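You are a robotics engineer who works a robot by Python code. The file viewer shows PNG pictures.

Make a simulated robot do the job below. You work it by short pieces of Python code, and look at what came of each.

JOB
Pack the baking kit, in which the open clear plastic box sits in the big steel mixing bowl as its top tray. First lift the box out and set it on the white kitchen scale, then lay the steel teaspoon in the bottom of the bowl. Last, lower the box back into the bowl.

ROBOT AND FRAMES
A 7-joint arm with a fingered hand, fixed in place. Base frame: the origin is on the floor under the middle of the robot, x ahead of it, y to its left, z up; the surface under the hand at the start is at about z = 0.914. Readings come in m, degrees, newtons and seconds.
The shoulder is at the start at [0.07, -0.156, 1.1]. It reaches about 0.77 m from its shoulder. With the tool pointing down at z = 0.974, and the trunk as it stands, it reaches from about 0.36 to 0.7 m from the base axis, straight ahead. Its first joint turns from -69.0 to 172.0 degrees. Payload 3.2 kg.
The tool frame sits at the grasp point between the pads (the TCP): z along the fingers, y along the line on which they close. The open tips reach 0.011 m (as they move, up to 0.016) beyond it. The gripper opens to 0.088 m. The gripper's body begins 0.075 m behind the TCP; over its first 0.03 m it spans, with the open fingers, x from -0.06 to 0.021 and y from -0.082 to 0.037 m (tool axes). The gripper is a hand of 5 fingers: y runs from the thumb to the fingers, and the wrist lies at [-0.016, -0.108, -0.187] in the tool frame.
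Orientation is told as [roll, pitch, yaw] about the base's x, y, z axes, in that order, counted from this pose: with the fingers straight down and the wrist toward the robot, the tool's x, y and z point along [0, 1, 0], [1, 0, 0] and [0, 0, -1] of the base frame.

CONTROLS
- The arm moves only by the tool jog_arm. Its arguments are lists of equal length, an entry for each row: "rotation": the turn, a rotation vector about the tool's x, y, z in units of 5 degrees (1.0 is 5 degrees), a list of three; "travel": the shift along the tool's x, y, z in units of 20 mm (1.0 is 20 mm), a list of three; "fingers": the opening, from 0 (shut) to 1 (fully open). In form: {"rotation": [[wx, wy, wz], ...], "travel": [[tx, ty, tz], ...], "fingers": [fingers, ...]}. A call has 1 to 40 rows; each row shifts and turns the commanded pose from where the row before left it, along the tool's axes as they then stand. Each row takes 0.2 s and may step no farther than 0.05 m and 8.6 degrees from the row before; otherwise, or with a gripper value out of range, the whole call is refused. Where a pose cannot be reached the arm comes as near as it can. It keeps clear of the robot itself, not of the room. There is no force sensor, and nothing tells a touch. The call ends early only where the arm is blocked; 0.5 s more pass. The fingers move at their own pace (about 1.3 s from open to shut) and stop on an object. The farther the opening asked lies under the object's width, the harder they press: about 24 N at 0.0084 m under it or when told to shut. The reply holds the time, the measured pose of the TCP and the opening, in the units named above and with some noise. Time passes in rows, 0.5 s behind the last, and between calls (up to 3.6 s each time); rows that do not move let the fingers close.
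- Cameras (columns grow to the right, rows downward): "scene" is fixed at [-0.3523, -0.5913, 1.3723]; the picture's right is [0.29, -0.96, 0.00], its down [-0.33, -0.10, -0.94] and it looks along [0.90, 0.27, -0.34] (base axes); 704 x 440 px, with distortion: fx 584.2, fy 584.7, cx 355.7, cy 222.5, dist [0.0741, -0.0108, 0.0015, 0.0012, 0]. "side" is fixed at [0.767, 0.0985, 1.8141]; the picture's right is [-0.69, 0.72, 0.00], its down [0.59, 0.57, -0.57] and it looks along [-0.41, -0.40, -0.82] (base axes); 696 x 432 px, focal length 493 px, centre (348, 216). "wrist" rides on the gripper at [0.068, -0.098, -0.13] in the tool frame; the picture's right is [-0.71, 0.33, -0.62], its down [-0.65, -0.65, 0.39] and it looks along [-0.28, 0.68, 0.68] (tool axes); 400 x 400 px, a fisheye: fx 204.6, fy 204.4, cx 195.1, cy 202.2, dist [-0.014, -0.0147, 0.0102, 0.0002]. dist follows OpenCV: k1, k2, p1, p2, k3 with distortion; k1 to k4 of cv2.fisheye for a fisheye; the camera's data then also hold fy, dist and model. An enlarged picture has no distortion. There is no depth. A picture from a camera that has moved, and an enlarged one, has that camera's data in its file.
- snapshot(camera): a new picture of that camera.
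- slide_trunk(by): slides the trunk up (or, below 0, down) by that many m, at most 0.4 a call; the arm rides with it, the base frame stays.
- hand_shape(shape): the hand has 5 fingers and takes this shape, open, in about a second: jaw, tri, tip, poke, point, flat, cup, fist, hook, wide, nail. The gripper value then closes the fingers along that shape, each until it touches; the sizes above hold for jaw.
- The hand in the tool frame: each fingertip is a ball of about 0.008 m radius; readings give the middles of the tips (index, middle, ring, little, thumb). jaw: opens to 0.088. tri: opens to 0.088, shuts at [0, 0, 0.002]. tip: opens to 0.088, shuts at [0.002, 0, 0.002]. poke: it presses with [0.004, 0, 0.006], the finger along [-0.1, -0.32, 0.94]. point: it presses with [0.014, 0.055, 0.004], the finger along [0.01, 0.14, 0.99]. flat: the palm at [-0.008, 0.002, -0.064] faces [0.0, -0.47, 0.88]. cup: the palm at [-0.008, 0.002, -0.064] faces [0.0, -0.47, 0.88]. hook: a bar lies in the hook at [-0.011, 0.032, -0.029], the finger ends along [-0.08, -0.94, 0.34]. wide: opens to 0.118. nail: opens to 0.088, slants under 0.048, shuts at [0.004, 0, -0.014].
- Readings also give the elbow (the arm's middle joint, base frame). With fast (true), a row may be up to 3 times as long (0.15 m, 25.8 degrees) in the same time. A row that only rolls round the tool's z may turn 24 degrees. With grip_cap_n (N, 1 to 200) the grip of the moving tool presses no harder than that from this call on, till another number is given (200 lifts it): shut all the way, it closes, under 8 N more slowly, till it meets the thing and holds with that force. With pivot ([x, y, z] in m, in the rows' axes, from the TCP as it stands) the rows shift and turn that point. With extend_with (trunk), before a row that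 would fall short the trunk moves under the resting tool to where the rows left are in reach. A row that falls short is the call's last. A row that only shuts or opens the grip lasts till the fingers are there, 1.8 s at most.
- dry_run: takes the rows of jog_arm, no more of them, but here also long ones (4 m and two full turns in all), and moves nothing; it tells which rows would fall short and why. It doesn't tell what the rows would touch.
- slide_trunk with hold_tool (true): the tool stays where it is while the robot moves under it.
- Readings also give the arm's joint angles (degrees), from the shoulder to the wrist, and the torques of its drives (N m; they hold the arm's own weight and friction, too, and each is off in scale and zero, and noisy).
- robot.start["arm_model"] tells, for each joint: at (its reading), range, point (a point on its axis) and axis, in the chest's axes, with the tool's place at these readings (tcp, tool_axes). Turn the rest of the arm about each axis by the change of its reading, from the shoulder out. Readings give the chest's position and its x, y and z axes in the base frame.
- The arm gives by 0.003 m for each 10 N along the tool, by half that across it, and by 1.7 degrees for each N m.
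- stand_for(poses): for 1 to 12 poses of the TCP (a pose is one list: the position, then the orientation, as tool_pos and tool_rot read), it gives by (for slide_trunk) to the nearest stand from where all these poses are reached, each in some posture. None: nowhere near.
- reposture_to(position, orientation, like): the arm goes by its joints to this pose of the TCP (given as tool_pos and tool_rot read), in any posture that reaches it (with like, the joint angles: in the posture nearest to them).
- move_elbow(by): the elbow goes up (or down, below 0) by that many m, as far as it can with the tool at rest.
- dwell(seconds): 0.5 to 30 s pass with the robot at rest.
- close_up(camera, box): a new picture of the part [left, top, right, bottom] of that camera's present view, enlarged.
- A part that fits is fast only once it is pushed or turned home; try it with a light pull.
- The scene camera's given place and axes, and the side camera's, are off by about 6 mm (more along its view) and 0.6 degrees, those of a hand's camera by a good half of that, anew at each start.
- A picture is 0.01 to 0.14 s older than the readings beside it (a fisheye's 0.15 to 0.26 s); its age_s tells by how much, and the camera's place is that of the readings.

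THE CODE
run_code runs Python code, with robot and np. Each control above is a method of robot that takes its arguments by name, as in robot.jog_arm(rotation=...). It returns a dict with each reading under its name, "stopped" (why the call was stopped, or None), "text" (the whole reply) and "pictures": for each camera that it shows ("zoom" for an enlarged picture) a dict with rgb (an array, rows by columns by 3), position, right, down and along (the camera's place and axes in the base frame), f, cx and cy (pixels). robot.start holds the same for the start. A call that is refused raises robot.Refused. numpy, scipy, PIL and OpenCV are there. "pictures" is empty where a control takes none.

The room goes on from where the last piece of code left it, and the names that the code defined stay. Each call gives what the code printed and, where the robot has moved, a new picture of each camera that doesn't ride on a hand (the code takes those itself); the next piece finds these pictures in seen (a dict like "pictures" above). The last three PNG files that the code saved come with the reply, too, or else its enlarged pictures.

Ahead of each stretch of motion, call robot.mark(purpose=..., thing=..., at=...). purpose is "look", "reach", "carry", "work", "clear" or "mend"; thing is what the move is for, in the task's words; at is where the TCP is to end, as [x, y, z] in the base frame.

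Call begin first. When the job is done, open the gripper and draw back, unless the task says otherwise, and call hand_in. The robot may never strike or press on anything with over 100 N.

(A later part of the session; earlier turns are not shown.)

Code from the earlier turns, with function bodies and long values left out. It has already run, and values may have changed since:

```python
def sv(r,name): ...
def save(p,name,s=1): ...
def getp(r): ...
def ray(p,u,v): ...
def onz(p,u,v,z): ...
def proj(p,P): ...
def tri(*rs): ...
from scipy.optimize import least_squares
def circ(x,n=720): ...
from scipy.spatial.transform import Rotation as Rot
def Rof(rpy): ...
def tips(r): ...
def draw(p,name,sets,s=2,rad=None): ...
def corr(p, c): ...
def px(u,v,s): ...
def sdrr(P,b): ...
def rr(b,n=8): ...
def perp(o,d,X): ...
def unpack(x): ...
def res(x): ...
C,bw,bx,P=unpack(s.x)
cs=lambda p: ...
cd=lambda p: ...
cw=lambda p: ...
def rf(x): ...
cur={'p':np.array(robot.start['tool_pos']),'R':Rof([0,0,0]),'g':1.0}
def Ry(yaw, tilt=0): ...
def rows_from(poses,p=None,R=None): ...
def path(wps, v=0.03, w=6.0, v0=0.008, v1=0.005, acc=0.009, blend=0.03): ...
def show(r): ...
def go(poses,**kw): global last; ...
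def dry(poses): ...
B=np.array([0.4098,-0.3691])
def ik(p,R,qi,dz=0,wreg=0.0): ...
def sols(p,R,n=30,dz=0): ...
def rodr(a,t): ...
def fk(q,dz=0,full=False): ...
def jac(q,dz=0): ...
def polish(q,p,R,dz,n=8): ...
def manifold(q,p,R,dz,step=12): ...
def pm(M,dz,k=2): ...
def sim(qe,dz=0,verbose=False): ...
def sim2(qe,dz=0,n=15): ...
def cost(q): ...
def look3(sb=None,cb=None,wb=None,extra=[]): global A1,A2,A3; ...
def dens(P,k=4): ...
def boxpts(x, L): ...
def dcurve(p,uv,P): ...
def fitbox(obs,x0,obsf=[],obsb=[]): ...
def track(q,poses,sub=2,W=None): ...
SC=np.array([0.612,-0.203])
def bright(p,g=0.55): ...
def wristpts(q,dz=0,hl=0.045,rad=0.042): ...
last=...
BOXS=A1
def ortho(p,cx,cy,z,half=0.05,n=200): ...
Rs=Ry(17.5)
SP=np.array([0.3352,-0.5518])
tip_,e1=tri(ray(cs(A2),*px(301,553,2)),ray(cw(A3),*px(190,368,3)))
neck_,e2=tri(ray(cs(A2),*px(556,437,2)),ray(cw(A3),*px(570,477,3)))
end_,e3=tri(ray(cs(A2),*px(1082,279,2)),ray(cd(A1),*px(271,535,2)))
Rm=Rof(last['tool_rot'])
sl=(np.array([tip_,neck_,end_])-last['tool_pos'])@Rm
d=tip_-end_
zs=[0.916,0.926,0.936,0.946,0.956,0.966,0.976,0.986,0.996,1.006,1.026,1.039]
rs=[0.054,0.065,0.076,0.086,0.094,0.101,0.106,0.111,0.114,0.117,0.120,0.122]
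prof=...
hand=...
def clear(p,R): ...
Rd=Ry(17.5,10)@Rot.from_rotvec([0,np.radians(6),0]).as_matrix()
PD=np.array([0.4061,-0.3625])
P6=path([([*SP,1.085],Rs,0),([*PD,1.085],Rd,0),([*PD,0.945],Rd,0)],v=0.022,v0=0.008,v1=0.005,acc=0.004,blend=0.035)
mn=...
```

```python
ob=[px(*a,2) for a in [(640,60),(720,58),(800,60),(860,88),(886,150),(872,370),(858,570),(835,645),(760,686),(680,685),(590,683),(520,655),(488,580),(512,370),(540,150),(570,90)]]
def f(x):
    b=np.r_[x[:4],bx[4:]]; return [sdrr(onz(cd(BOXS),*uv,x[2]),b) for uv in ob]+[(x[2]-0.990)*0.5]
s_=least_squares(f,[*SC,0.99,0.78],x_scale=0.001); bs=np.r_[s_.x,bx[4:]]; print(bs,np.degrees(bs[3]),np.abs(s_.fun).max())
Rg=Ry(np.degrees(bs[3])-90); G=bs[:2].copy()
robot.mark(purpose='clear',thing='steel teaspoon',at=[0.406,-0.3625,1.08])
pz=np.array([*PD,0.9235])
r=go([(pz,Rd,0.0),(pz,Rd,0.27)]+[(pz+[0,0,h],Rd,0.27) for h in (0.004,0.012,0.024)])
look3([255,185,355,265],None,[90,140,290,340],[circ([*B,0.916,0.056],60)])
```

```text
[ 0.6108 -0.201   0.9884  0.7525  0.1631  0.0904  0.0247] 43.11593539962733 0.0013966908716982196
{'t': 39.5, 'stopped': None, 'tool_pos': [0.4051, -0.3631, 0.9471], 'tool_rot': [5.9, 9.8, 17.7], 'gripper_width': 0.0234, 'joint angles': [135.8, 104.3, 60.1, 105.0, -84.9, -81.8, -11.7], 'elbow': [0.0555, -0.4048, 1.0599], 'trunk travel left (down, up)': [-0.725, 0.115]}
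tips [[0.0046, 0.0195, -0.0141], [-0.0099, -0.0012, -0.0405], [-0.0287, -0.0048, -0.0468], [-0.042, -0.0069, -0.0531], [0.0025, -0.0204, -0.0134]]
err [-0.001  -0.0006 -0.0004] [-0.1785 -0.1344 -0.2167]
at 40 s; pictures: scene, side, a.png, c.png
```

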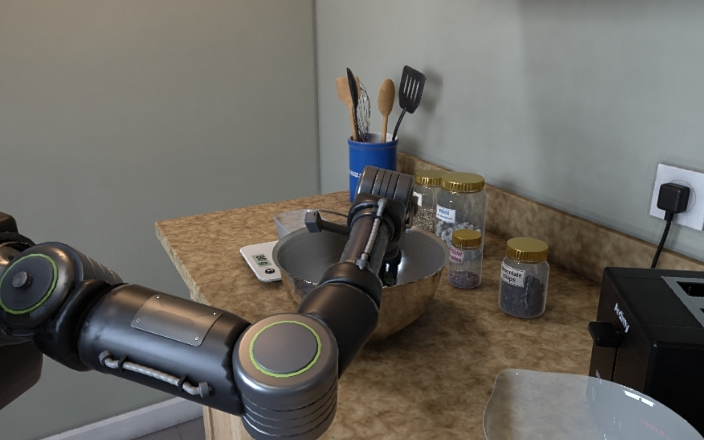

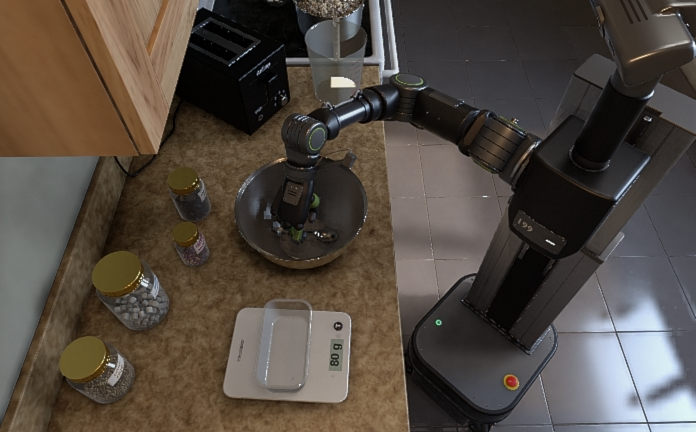

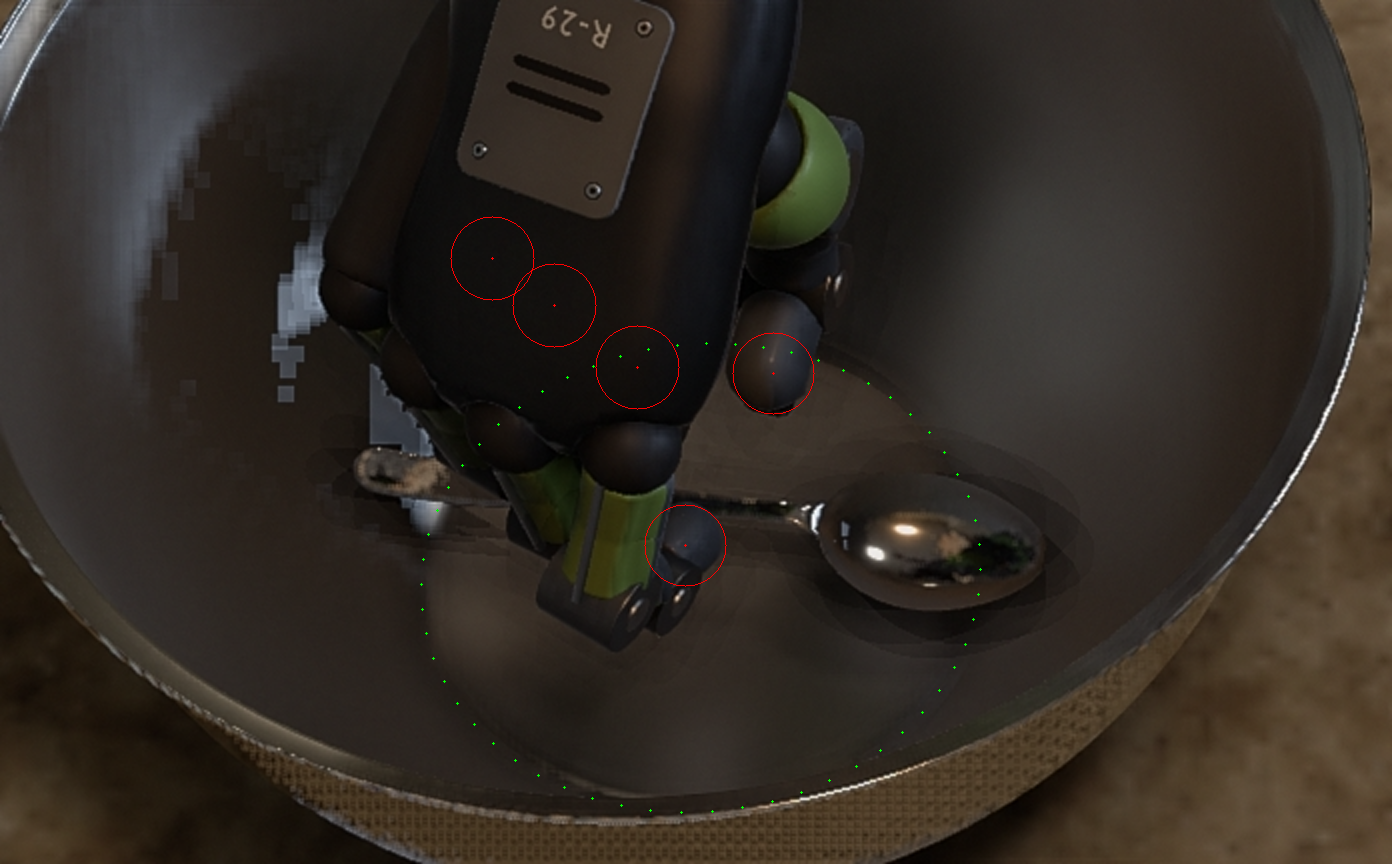

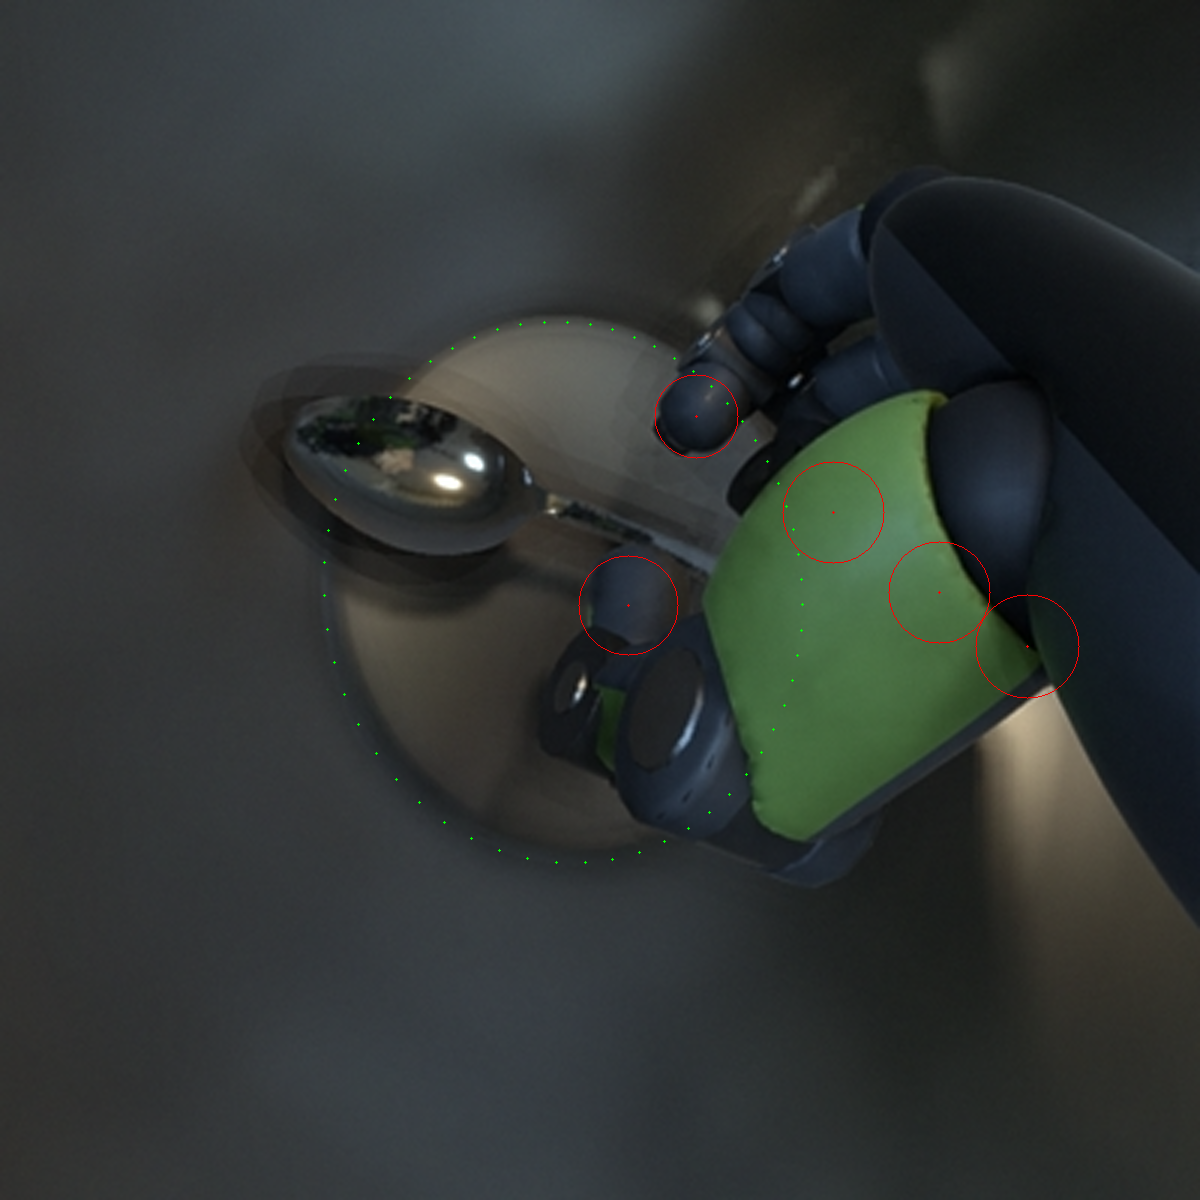

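```python
print('tip',tri(ray(cd(A1),*px(1043,562,2)),ray(cw(A3),*px(289,432,3))),'neck',tri(ray(cd(A1),*px(812,515,2)),ray(cw(A3),*px(548,502,3))))
robot.mark(purpose='reach',thing='open clear plastic box',at=[float(G[0]),float(G[1]),0.978])
P7=path([([*PD,1.09],Rd,0.6),([*G,1.09],Rg,1.0),([*G,1.035],Rg,1.0)],v=0.036,v0=0.012,v1=0.008,acc=0.008,blend=0.04)
qs=track(last['joint angles'],P7)
print('hand',min(min(clear(p_[0],p_[1]).values()) for p_ in P7),[fk(q,0,True)[2][3].round(2).tolist() for q in qs[::3]])
r=go(P7)
if r['stopped'] is None:
    r=robot.hand_shape(shape='wide'); last=r; cur['g']=1.0; show(r)
look3([255,185,355,265],[230,150,400,290],[70,130,300,360],[rr(bs)])
```

```text
tip (array([ 0.3702, -0.3118,  0.9365]), [0.0002, 0.0002]) neck (array([ 0.397 , -0.3488,  0.9436]), [0.0004, 0.0004])
hand 0.041 [[0.06, -0.4, 1.07], [0.08, -0.41, 1.09], [0.11, -0.4, 1.13], [0.14, -0.39, 1.16], [0.19, -0.35, 1.2], [0.24, -0.29, 1.22], [0.26, -0.28, 1.21]]
{'t': 44.5, 'stopped': None, 'tool_pos': [0.6116, -0.2018, 1.0351], 'tool_rot': [-0.1, -0.1, -46.9], 'gripper_width': 0.0804, 'joint angles': [125.2, 34.5, 59.0, 75.8, -97.1, -83.0, 82.6], 'elbow': [0.2591, -0.2771, 1.213], 'trunk travel left (down, up)': [-0.725, 0.115]}
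tips [[0.0016, 0.0457, -0.0007], [-0.0099, -0.0012, -0.0405], [-0.0287, -0.0048, -0.0468], [-0.042, -0.0069, -0.0531], [-0.0007, -0.0524, 0.0019]]
err [ 0.0008 -0.0008  0.0001] [-0.1   -0.1    0.016]
{'t': 45.5, 'stopped': None, 'tool_pos': [0.6116, -0.2019, 1.0351], 'tool_rot': [0.0, 0.0, -46.9], 'gripper_width': 0.1169, 'joint angles': [125.2, 34.5, 59.0, 75.8, -97.1, -83.0, 82.6], 'elbow': [0.2591, -0.2771, 1.213], 'trunk travel left (down, up)': [-0.725, 0.115]}
tips [[0.008, 0.0638, -0.0104], [-0.0095, 0.0642, -0.0037], [-0.0285, 0.0613, -0.008], [-0.0496, 0.0509, -0.0242], [-0.001, -0.0681, -0.0038]]
at 45 s; pictures: scene, side, a.png, b.png, c.png
```

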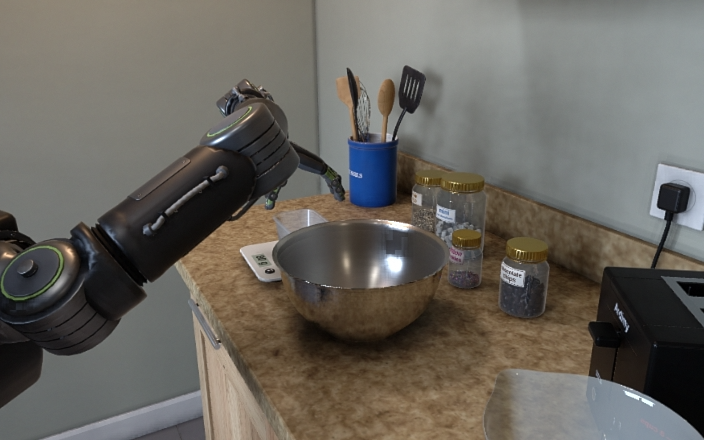

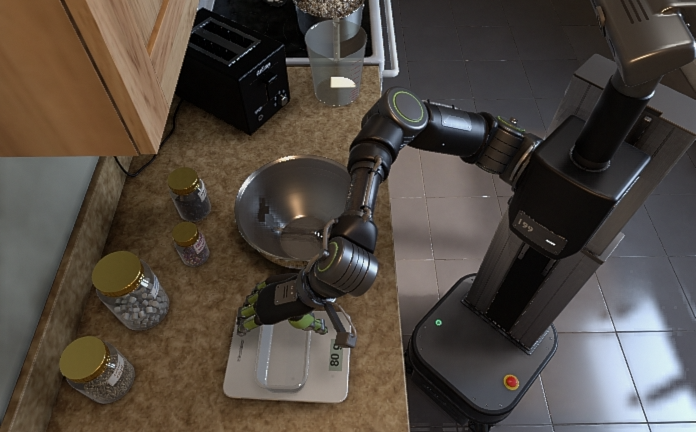

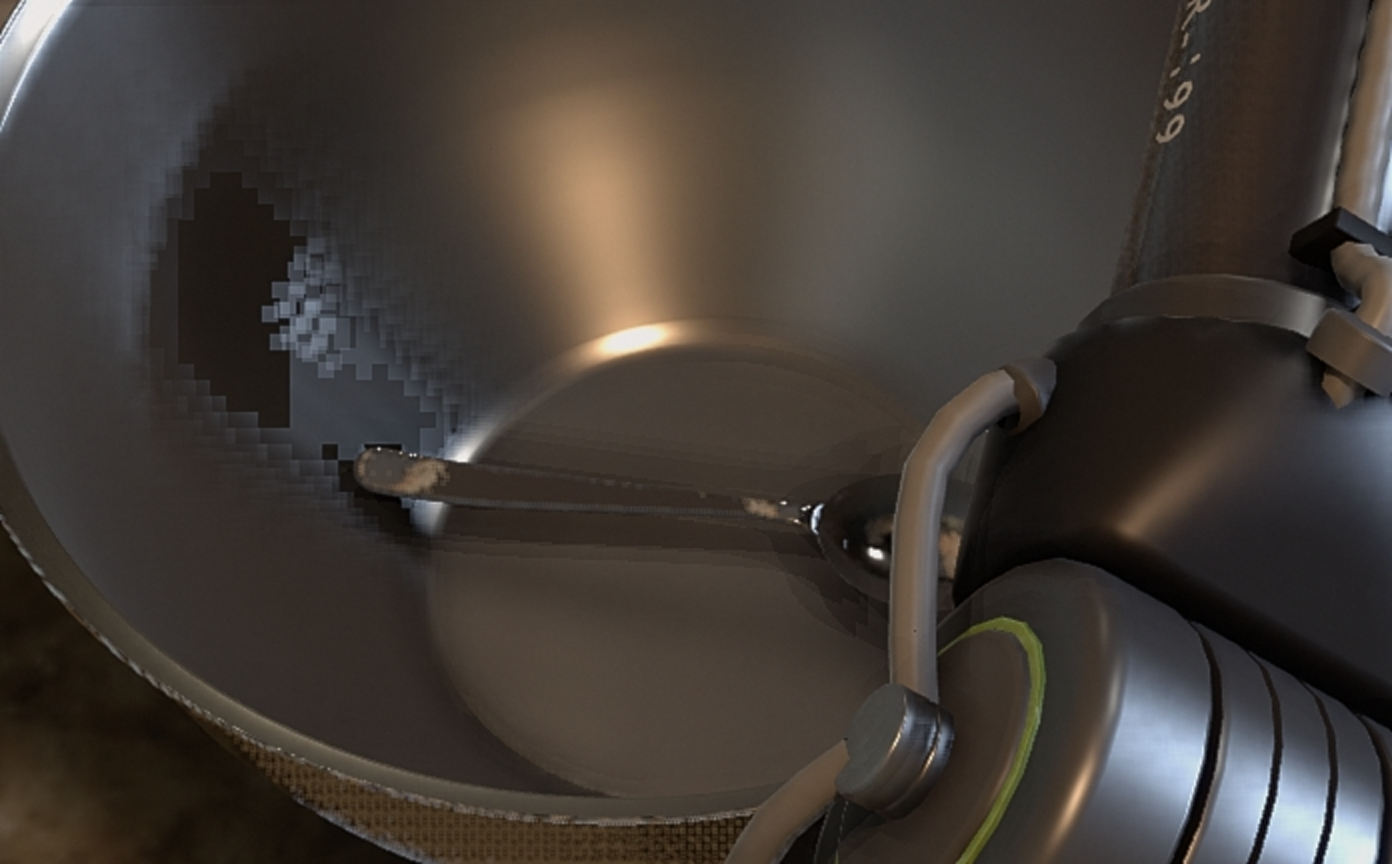

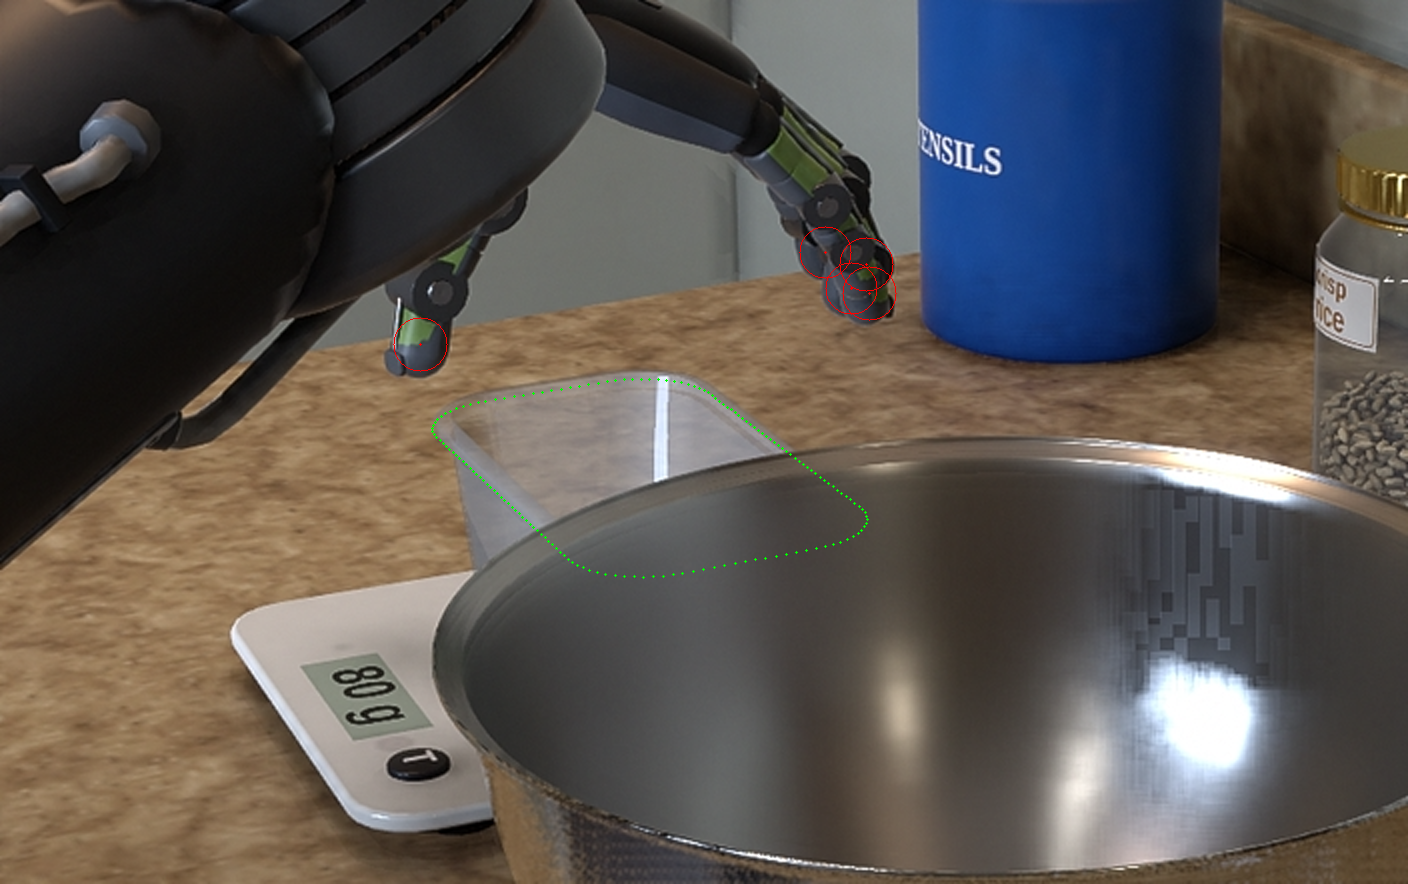

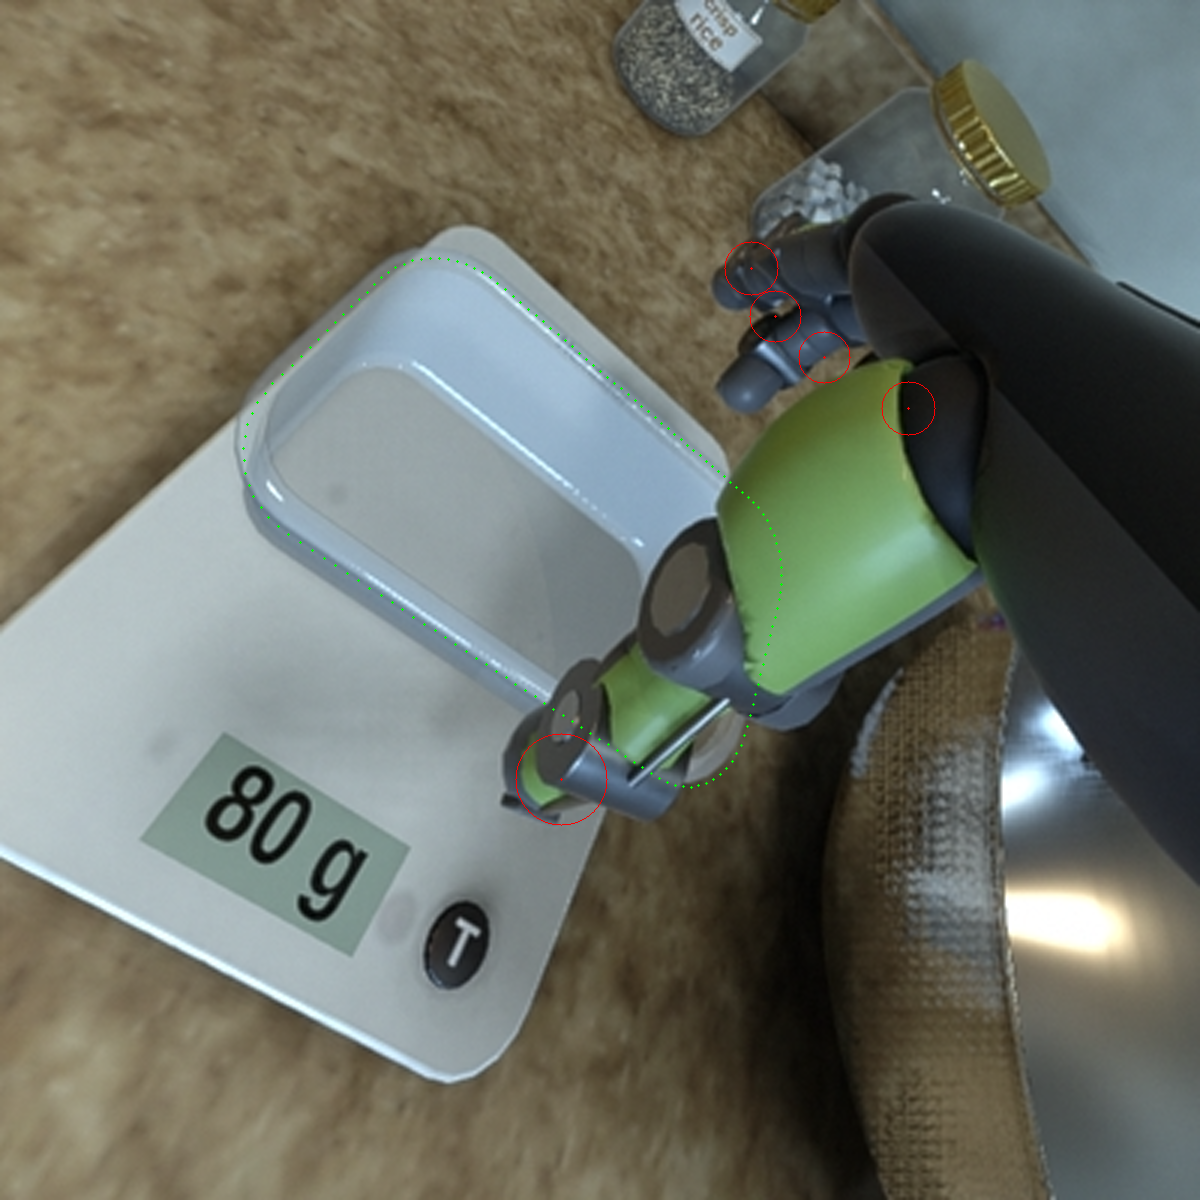

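```python
for z in (0.928,0.932,0.936,0.940):
    a,n,e=[onz(cd(A1),*px(*uv,2),z) for uv in [(1043,562),(812,515),(356,466)]]
    print(z,a,n,e,'len',np.linalg.norm(a-e).round(4),'r',np.hypot(*(a[:2]-B)).round(4),np.hypot(*(e[:2]-B)).round(4),'wall z',np.interp([np.hypot(*(a[:2]-B)),np.hypot(*(e[:2]-B))],rs,zs))
# floor height from its edge circle in the side view
ed=[(430,560),(470,440),(560,370),(700,325),(850,365),(480,710),(560,775)]
def f(x): return [np.hypot(*(onz(cd(A1),*px(*uv,2),x[0])[:2]-B))-x[1] for uv in ed]
s_=least_squares(f,[0.916,0.056],x_scale=0.001); print(s_.x,s_.fun)
ob2=[(cd(BOXS),uv) for uv in ob]+[(cs(A2),px(*a,2)) for a in [(432,425),(480,396),(560,381),(640,372),(700,381),(770,436)]]+[(cw(A3),px(*a,3)) for a in [(235,430),(270,365),(340,298),(420,250),(480,268),(600,367),(700,457)]]
def f(x):
    b=np.r_[x[:4],bx[4:]]; return [sdrr(onz(p,*uv,x[2]),b) for p,uv in ob2]
s_=least_squares(f,bs[:4],x_scale=0.001); bs=np.r_[s_.x,bx[4:]]; print(bs,np.degrees(bs[3]),s_.fun.round(4))
```

```text
0.928 [ 0.3662 -0.3155  0.928 ] [ 0.3903 -0.3565  0.928 ] [ 0.4455 -0.4308  0.928 ] len 0.1399 r 0.069 0.0713 wall z [0.9297 0.9317]
0.932 [ 0.3681 -0.3137  0.932 ] [ 0.392  -0.3544  0.932 ] [ 0.447  -0.4284  0.932 ] len 0.1393 r 0.0694 0.07 wall z [0.93   0.9305]
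0.936 [ 0.3699 -0.3118  0.936 ] [ 0.3937 -0.3524  0.936 ] [ 0.4485 -0.426   0.936 ] len 0.1386 r 0.0698 0.0688 wall z [0.9304 0.9294]
0.94 [ 0.3717 -0.3099  0.94  ] [ 0.3954 -0.3503  0.94  ] [ 0.4499 -0.4236  0.94  ] len 0.138 r 0.0704 0.0677 wall z [0.9309 0.9284]
[0.9213 0.0552] [-0.0015  0.0002 -0.0004  0.0016 -0.0005 -0.0005  0.0012]
[ 0.6115 -0.1998  0.9903  0.7489  0.1631  0.0904  0.0247] 42.907149533020174 [-0.0002  0.0007  0.0005 -0.0008 -0.0005 -0.0005 -0.0009 -0.0007 -0.0007 -0.0007 -0.0008 -0.002  -0.0005  0.0001  0.0001 -0.0002 -0.0005 -0.0013
  0.0008  0.0001  0.0007 -0.0005  0.0008  0.0017  0.002   0.0009 -0.0007 -0.0001 -0.0013]
at 45 s; pictures: none, as the robot has not moved
```

```python
G=np.array([0.6112,-0.2002]); Rg=Ry(-47.0)
robot.mark(purpose='reach',thing='open clear plastic box',at=[0.611,-0.2,0.9785])
P8=path([([*G,0.9785],Rg,1.0)],v=0.016,v0=0.006,v1=0.003,acc=0.005)
r=go(P8+[(P8[-1][0],Rg,1.0),(P8[-1][0],Rg,0.0)],grip_cap_n=8)
look3([205,270,385,415],[230,170,400,300],[70,130,300,360],[rr(bs)])
```

```text
{'t': 48.7, 'stopped': None, 'tool_pos': [0.6106, -0.2008, 0.9786], 'tool_rot': [-0.1, -0.2, -46.9], 'gripper_width': 0.0913, 'joint angles': [121.1, 35.9, 56.4, 80.0, -100.6, -78.4, 88.4], 'elbow': [0.2616, -0.284, 1.1962], 'trunk travel left (down, up)': [-0.725, 0.115]}
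tips [[0.0092, 0.0534, -0.0028], [-0.0096, 0.0433, 0.0039], [-0.027, 0.0531, -0.0026], [-0.0452, 0.042, -0.0177], [-0.0002, -0.0582, 0.0001]]
err [-0.0006 -0.0006  0.0001] [-0.2001 -0.0998 -0.0998]
at 49 s; pictures: scene, side, a.png, b.png, c.png
```

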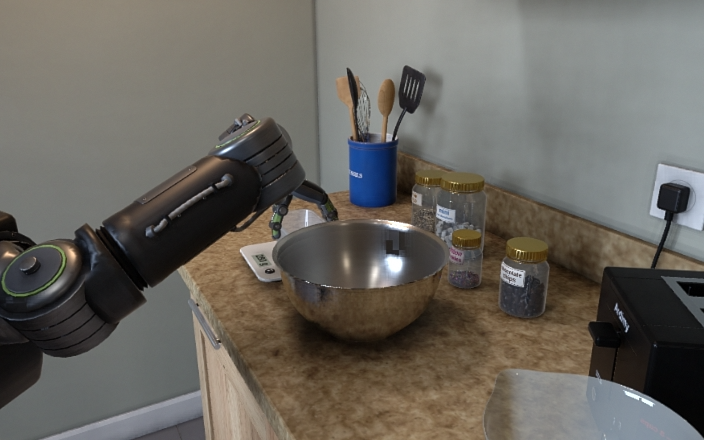

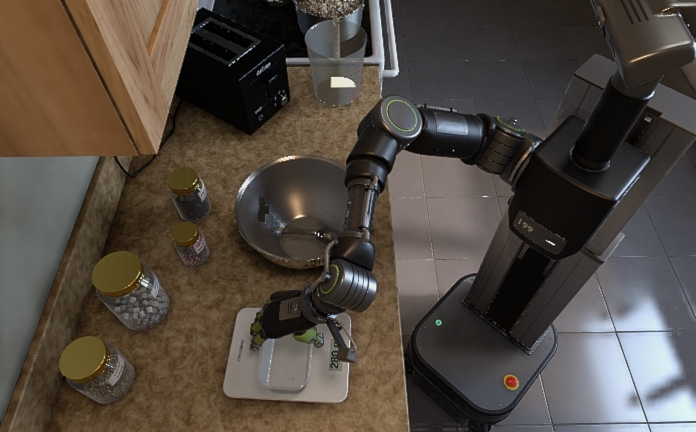

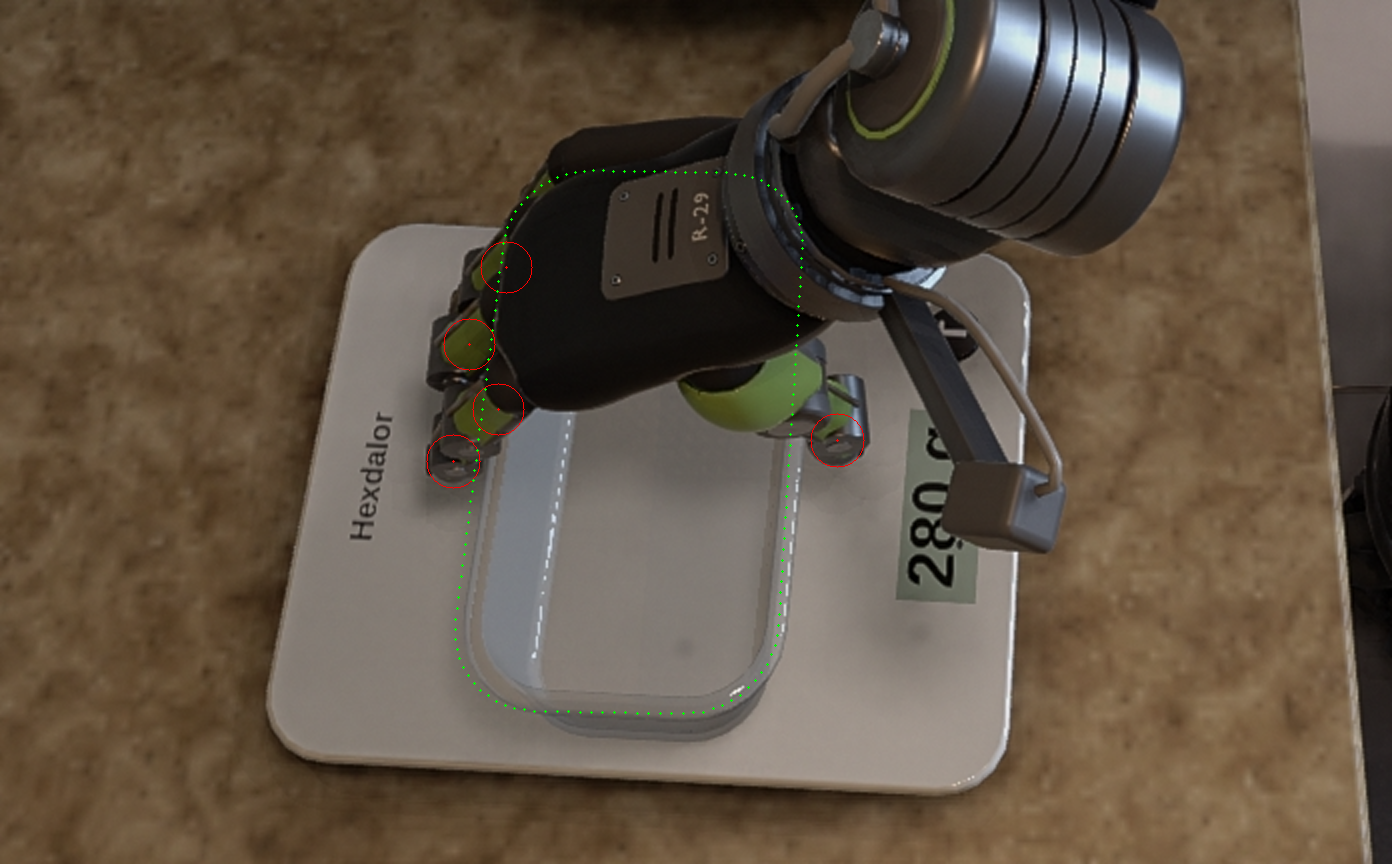

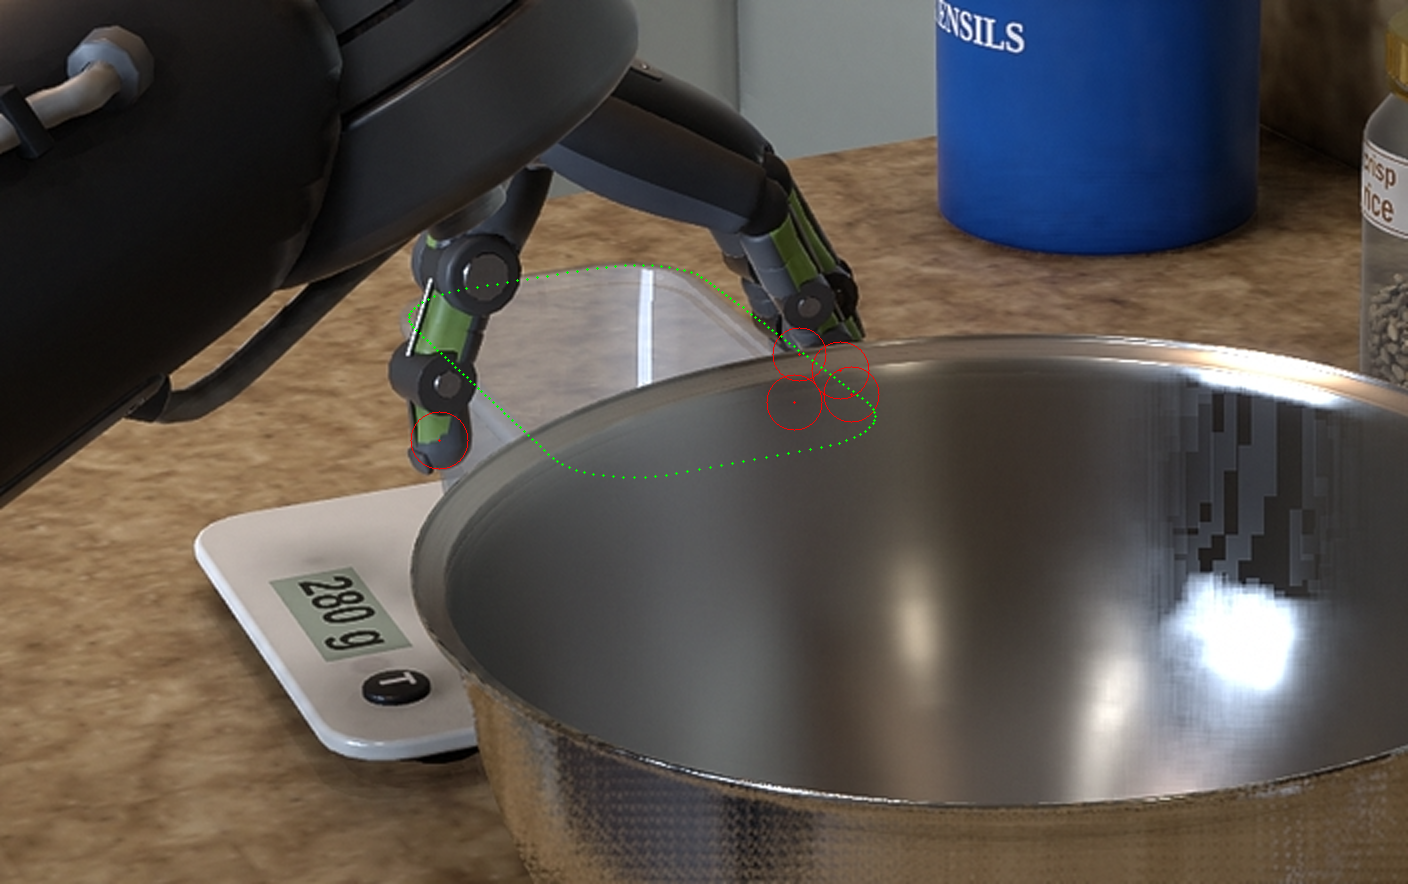

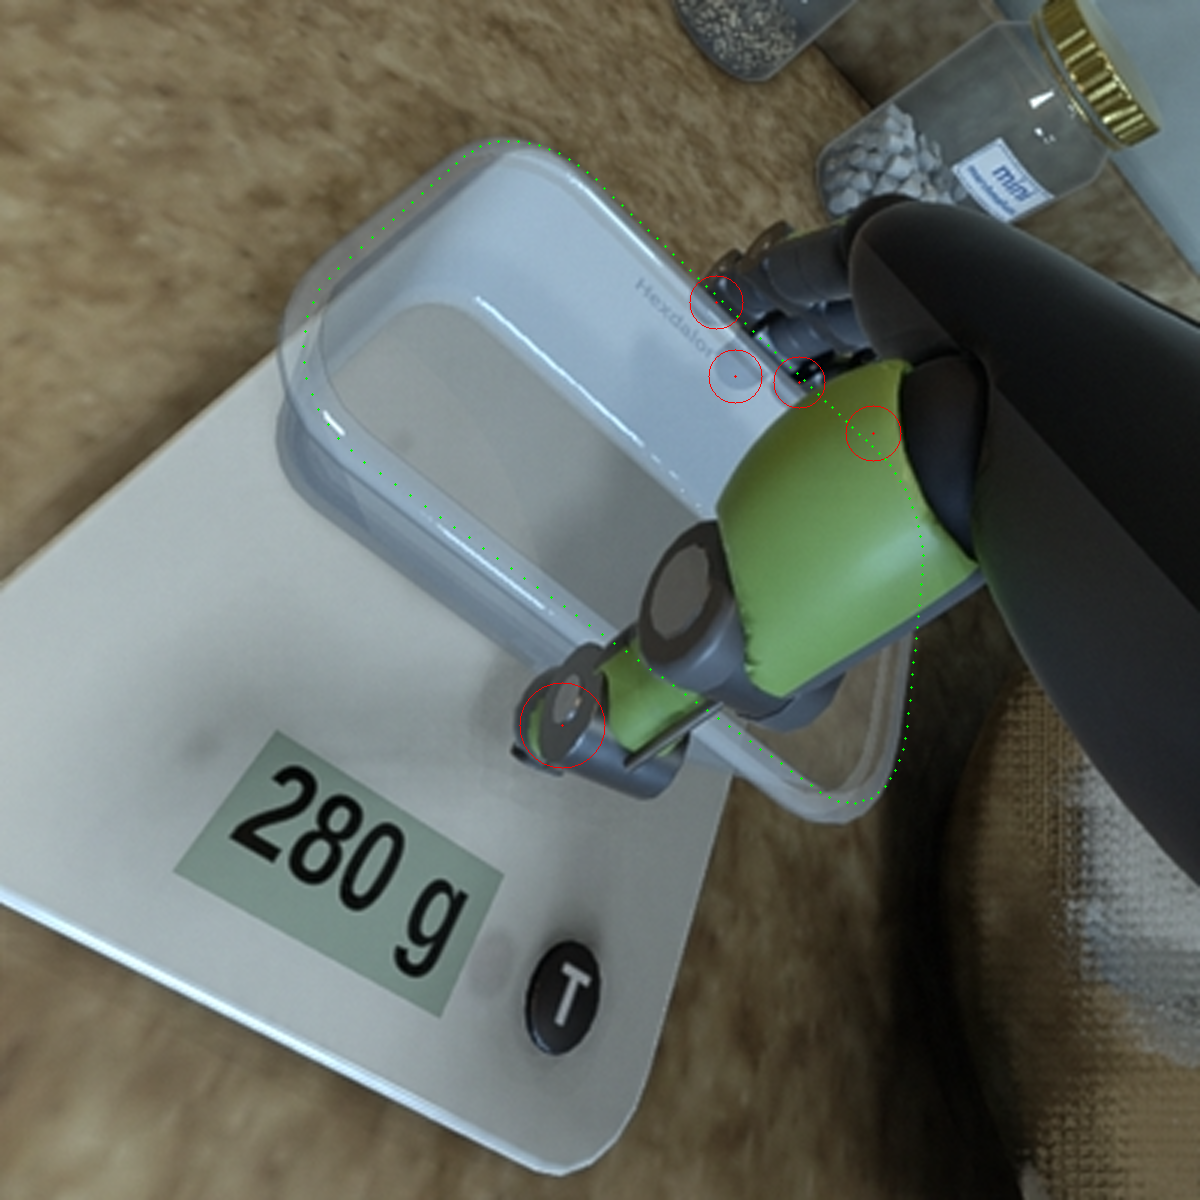

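```python
robot.mark(purpose='carry',thing='open clear plastic box',at=[0.41,-0.369,0.988])
r=go(path([([*G,1.015],Rg,0)],v=0.012,v0=0.004,acc=0.004,v1=0.004))
b4=bs.copy(); b4[2]+=1.015-0.9785
look3([205,270,385,415],[230,150,400,290],[70,130,300,360],[rr(b4)])
```

```text
{'t': 50.5, 'stopped': None, 'tool_pos': [0.6107, -0.2018, 1.0157], 'tool_rot': [0.0, 0.0, -46.9], 'gripper_width': 0.0878, 'joint angles': [124.4, 34.9, 57.3, 77.6, -97.7, -81.0, 84.8], 'elbow': [0.2585, -0.2785, 1.2096], 'trunk travel left (down, up)': [-0.725, 0.115]}
tips [[0.008, 0.0521, -0.0021], [-0.0104, 0.0444, 0.0023], [-0.0269, 0.0524, -0.0011], [-0.0439, 0.0404, -0.0164], [0.0005, -0.0534, 0.001]]
err [-0.0005 -0.0016  0.0007] [ 0.   0.  -0.1]
at 50 s; pictures: scene, side, a.png, b.png, c.png
```

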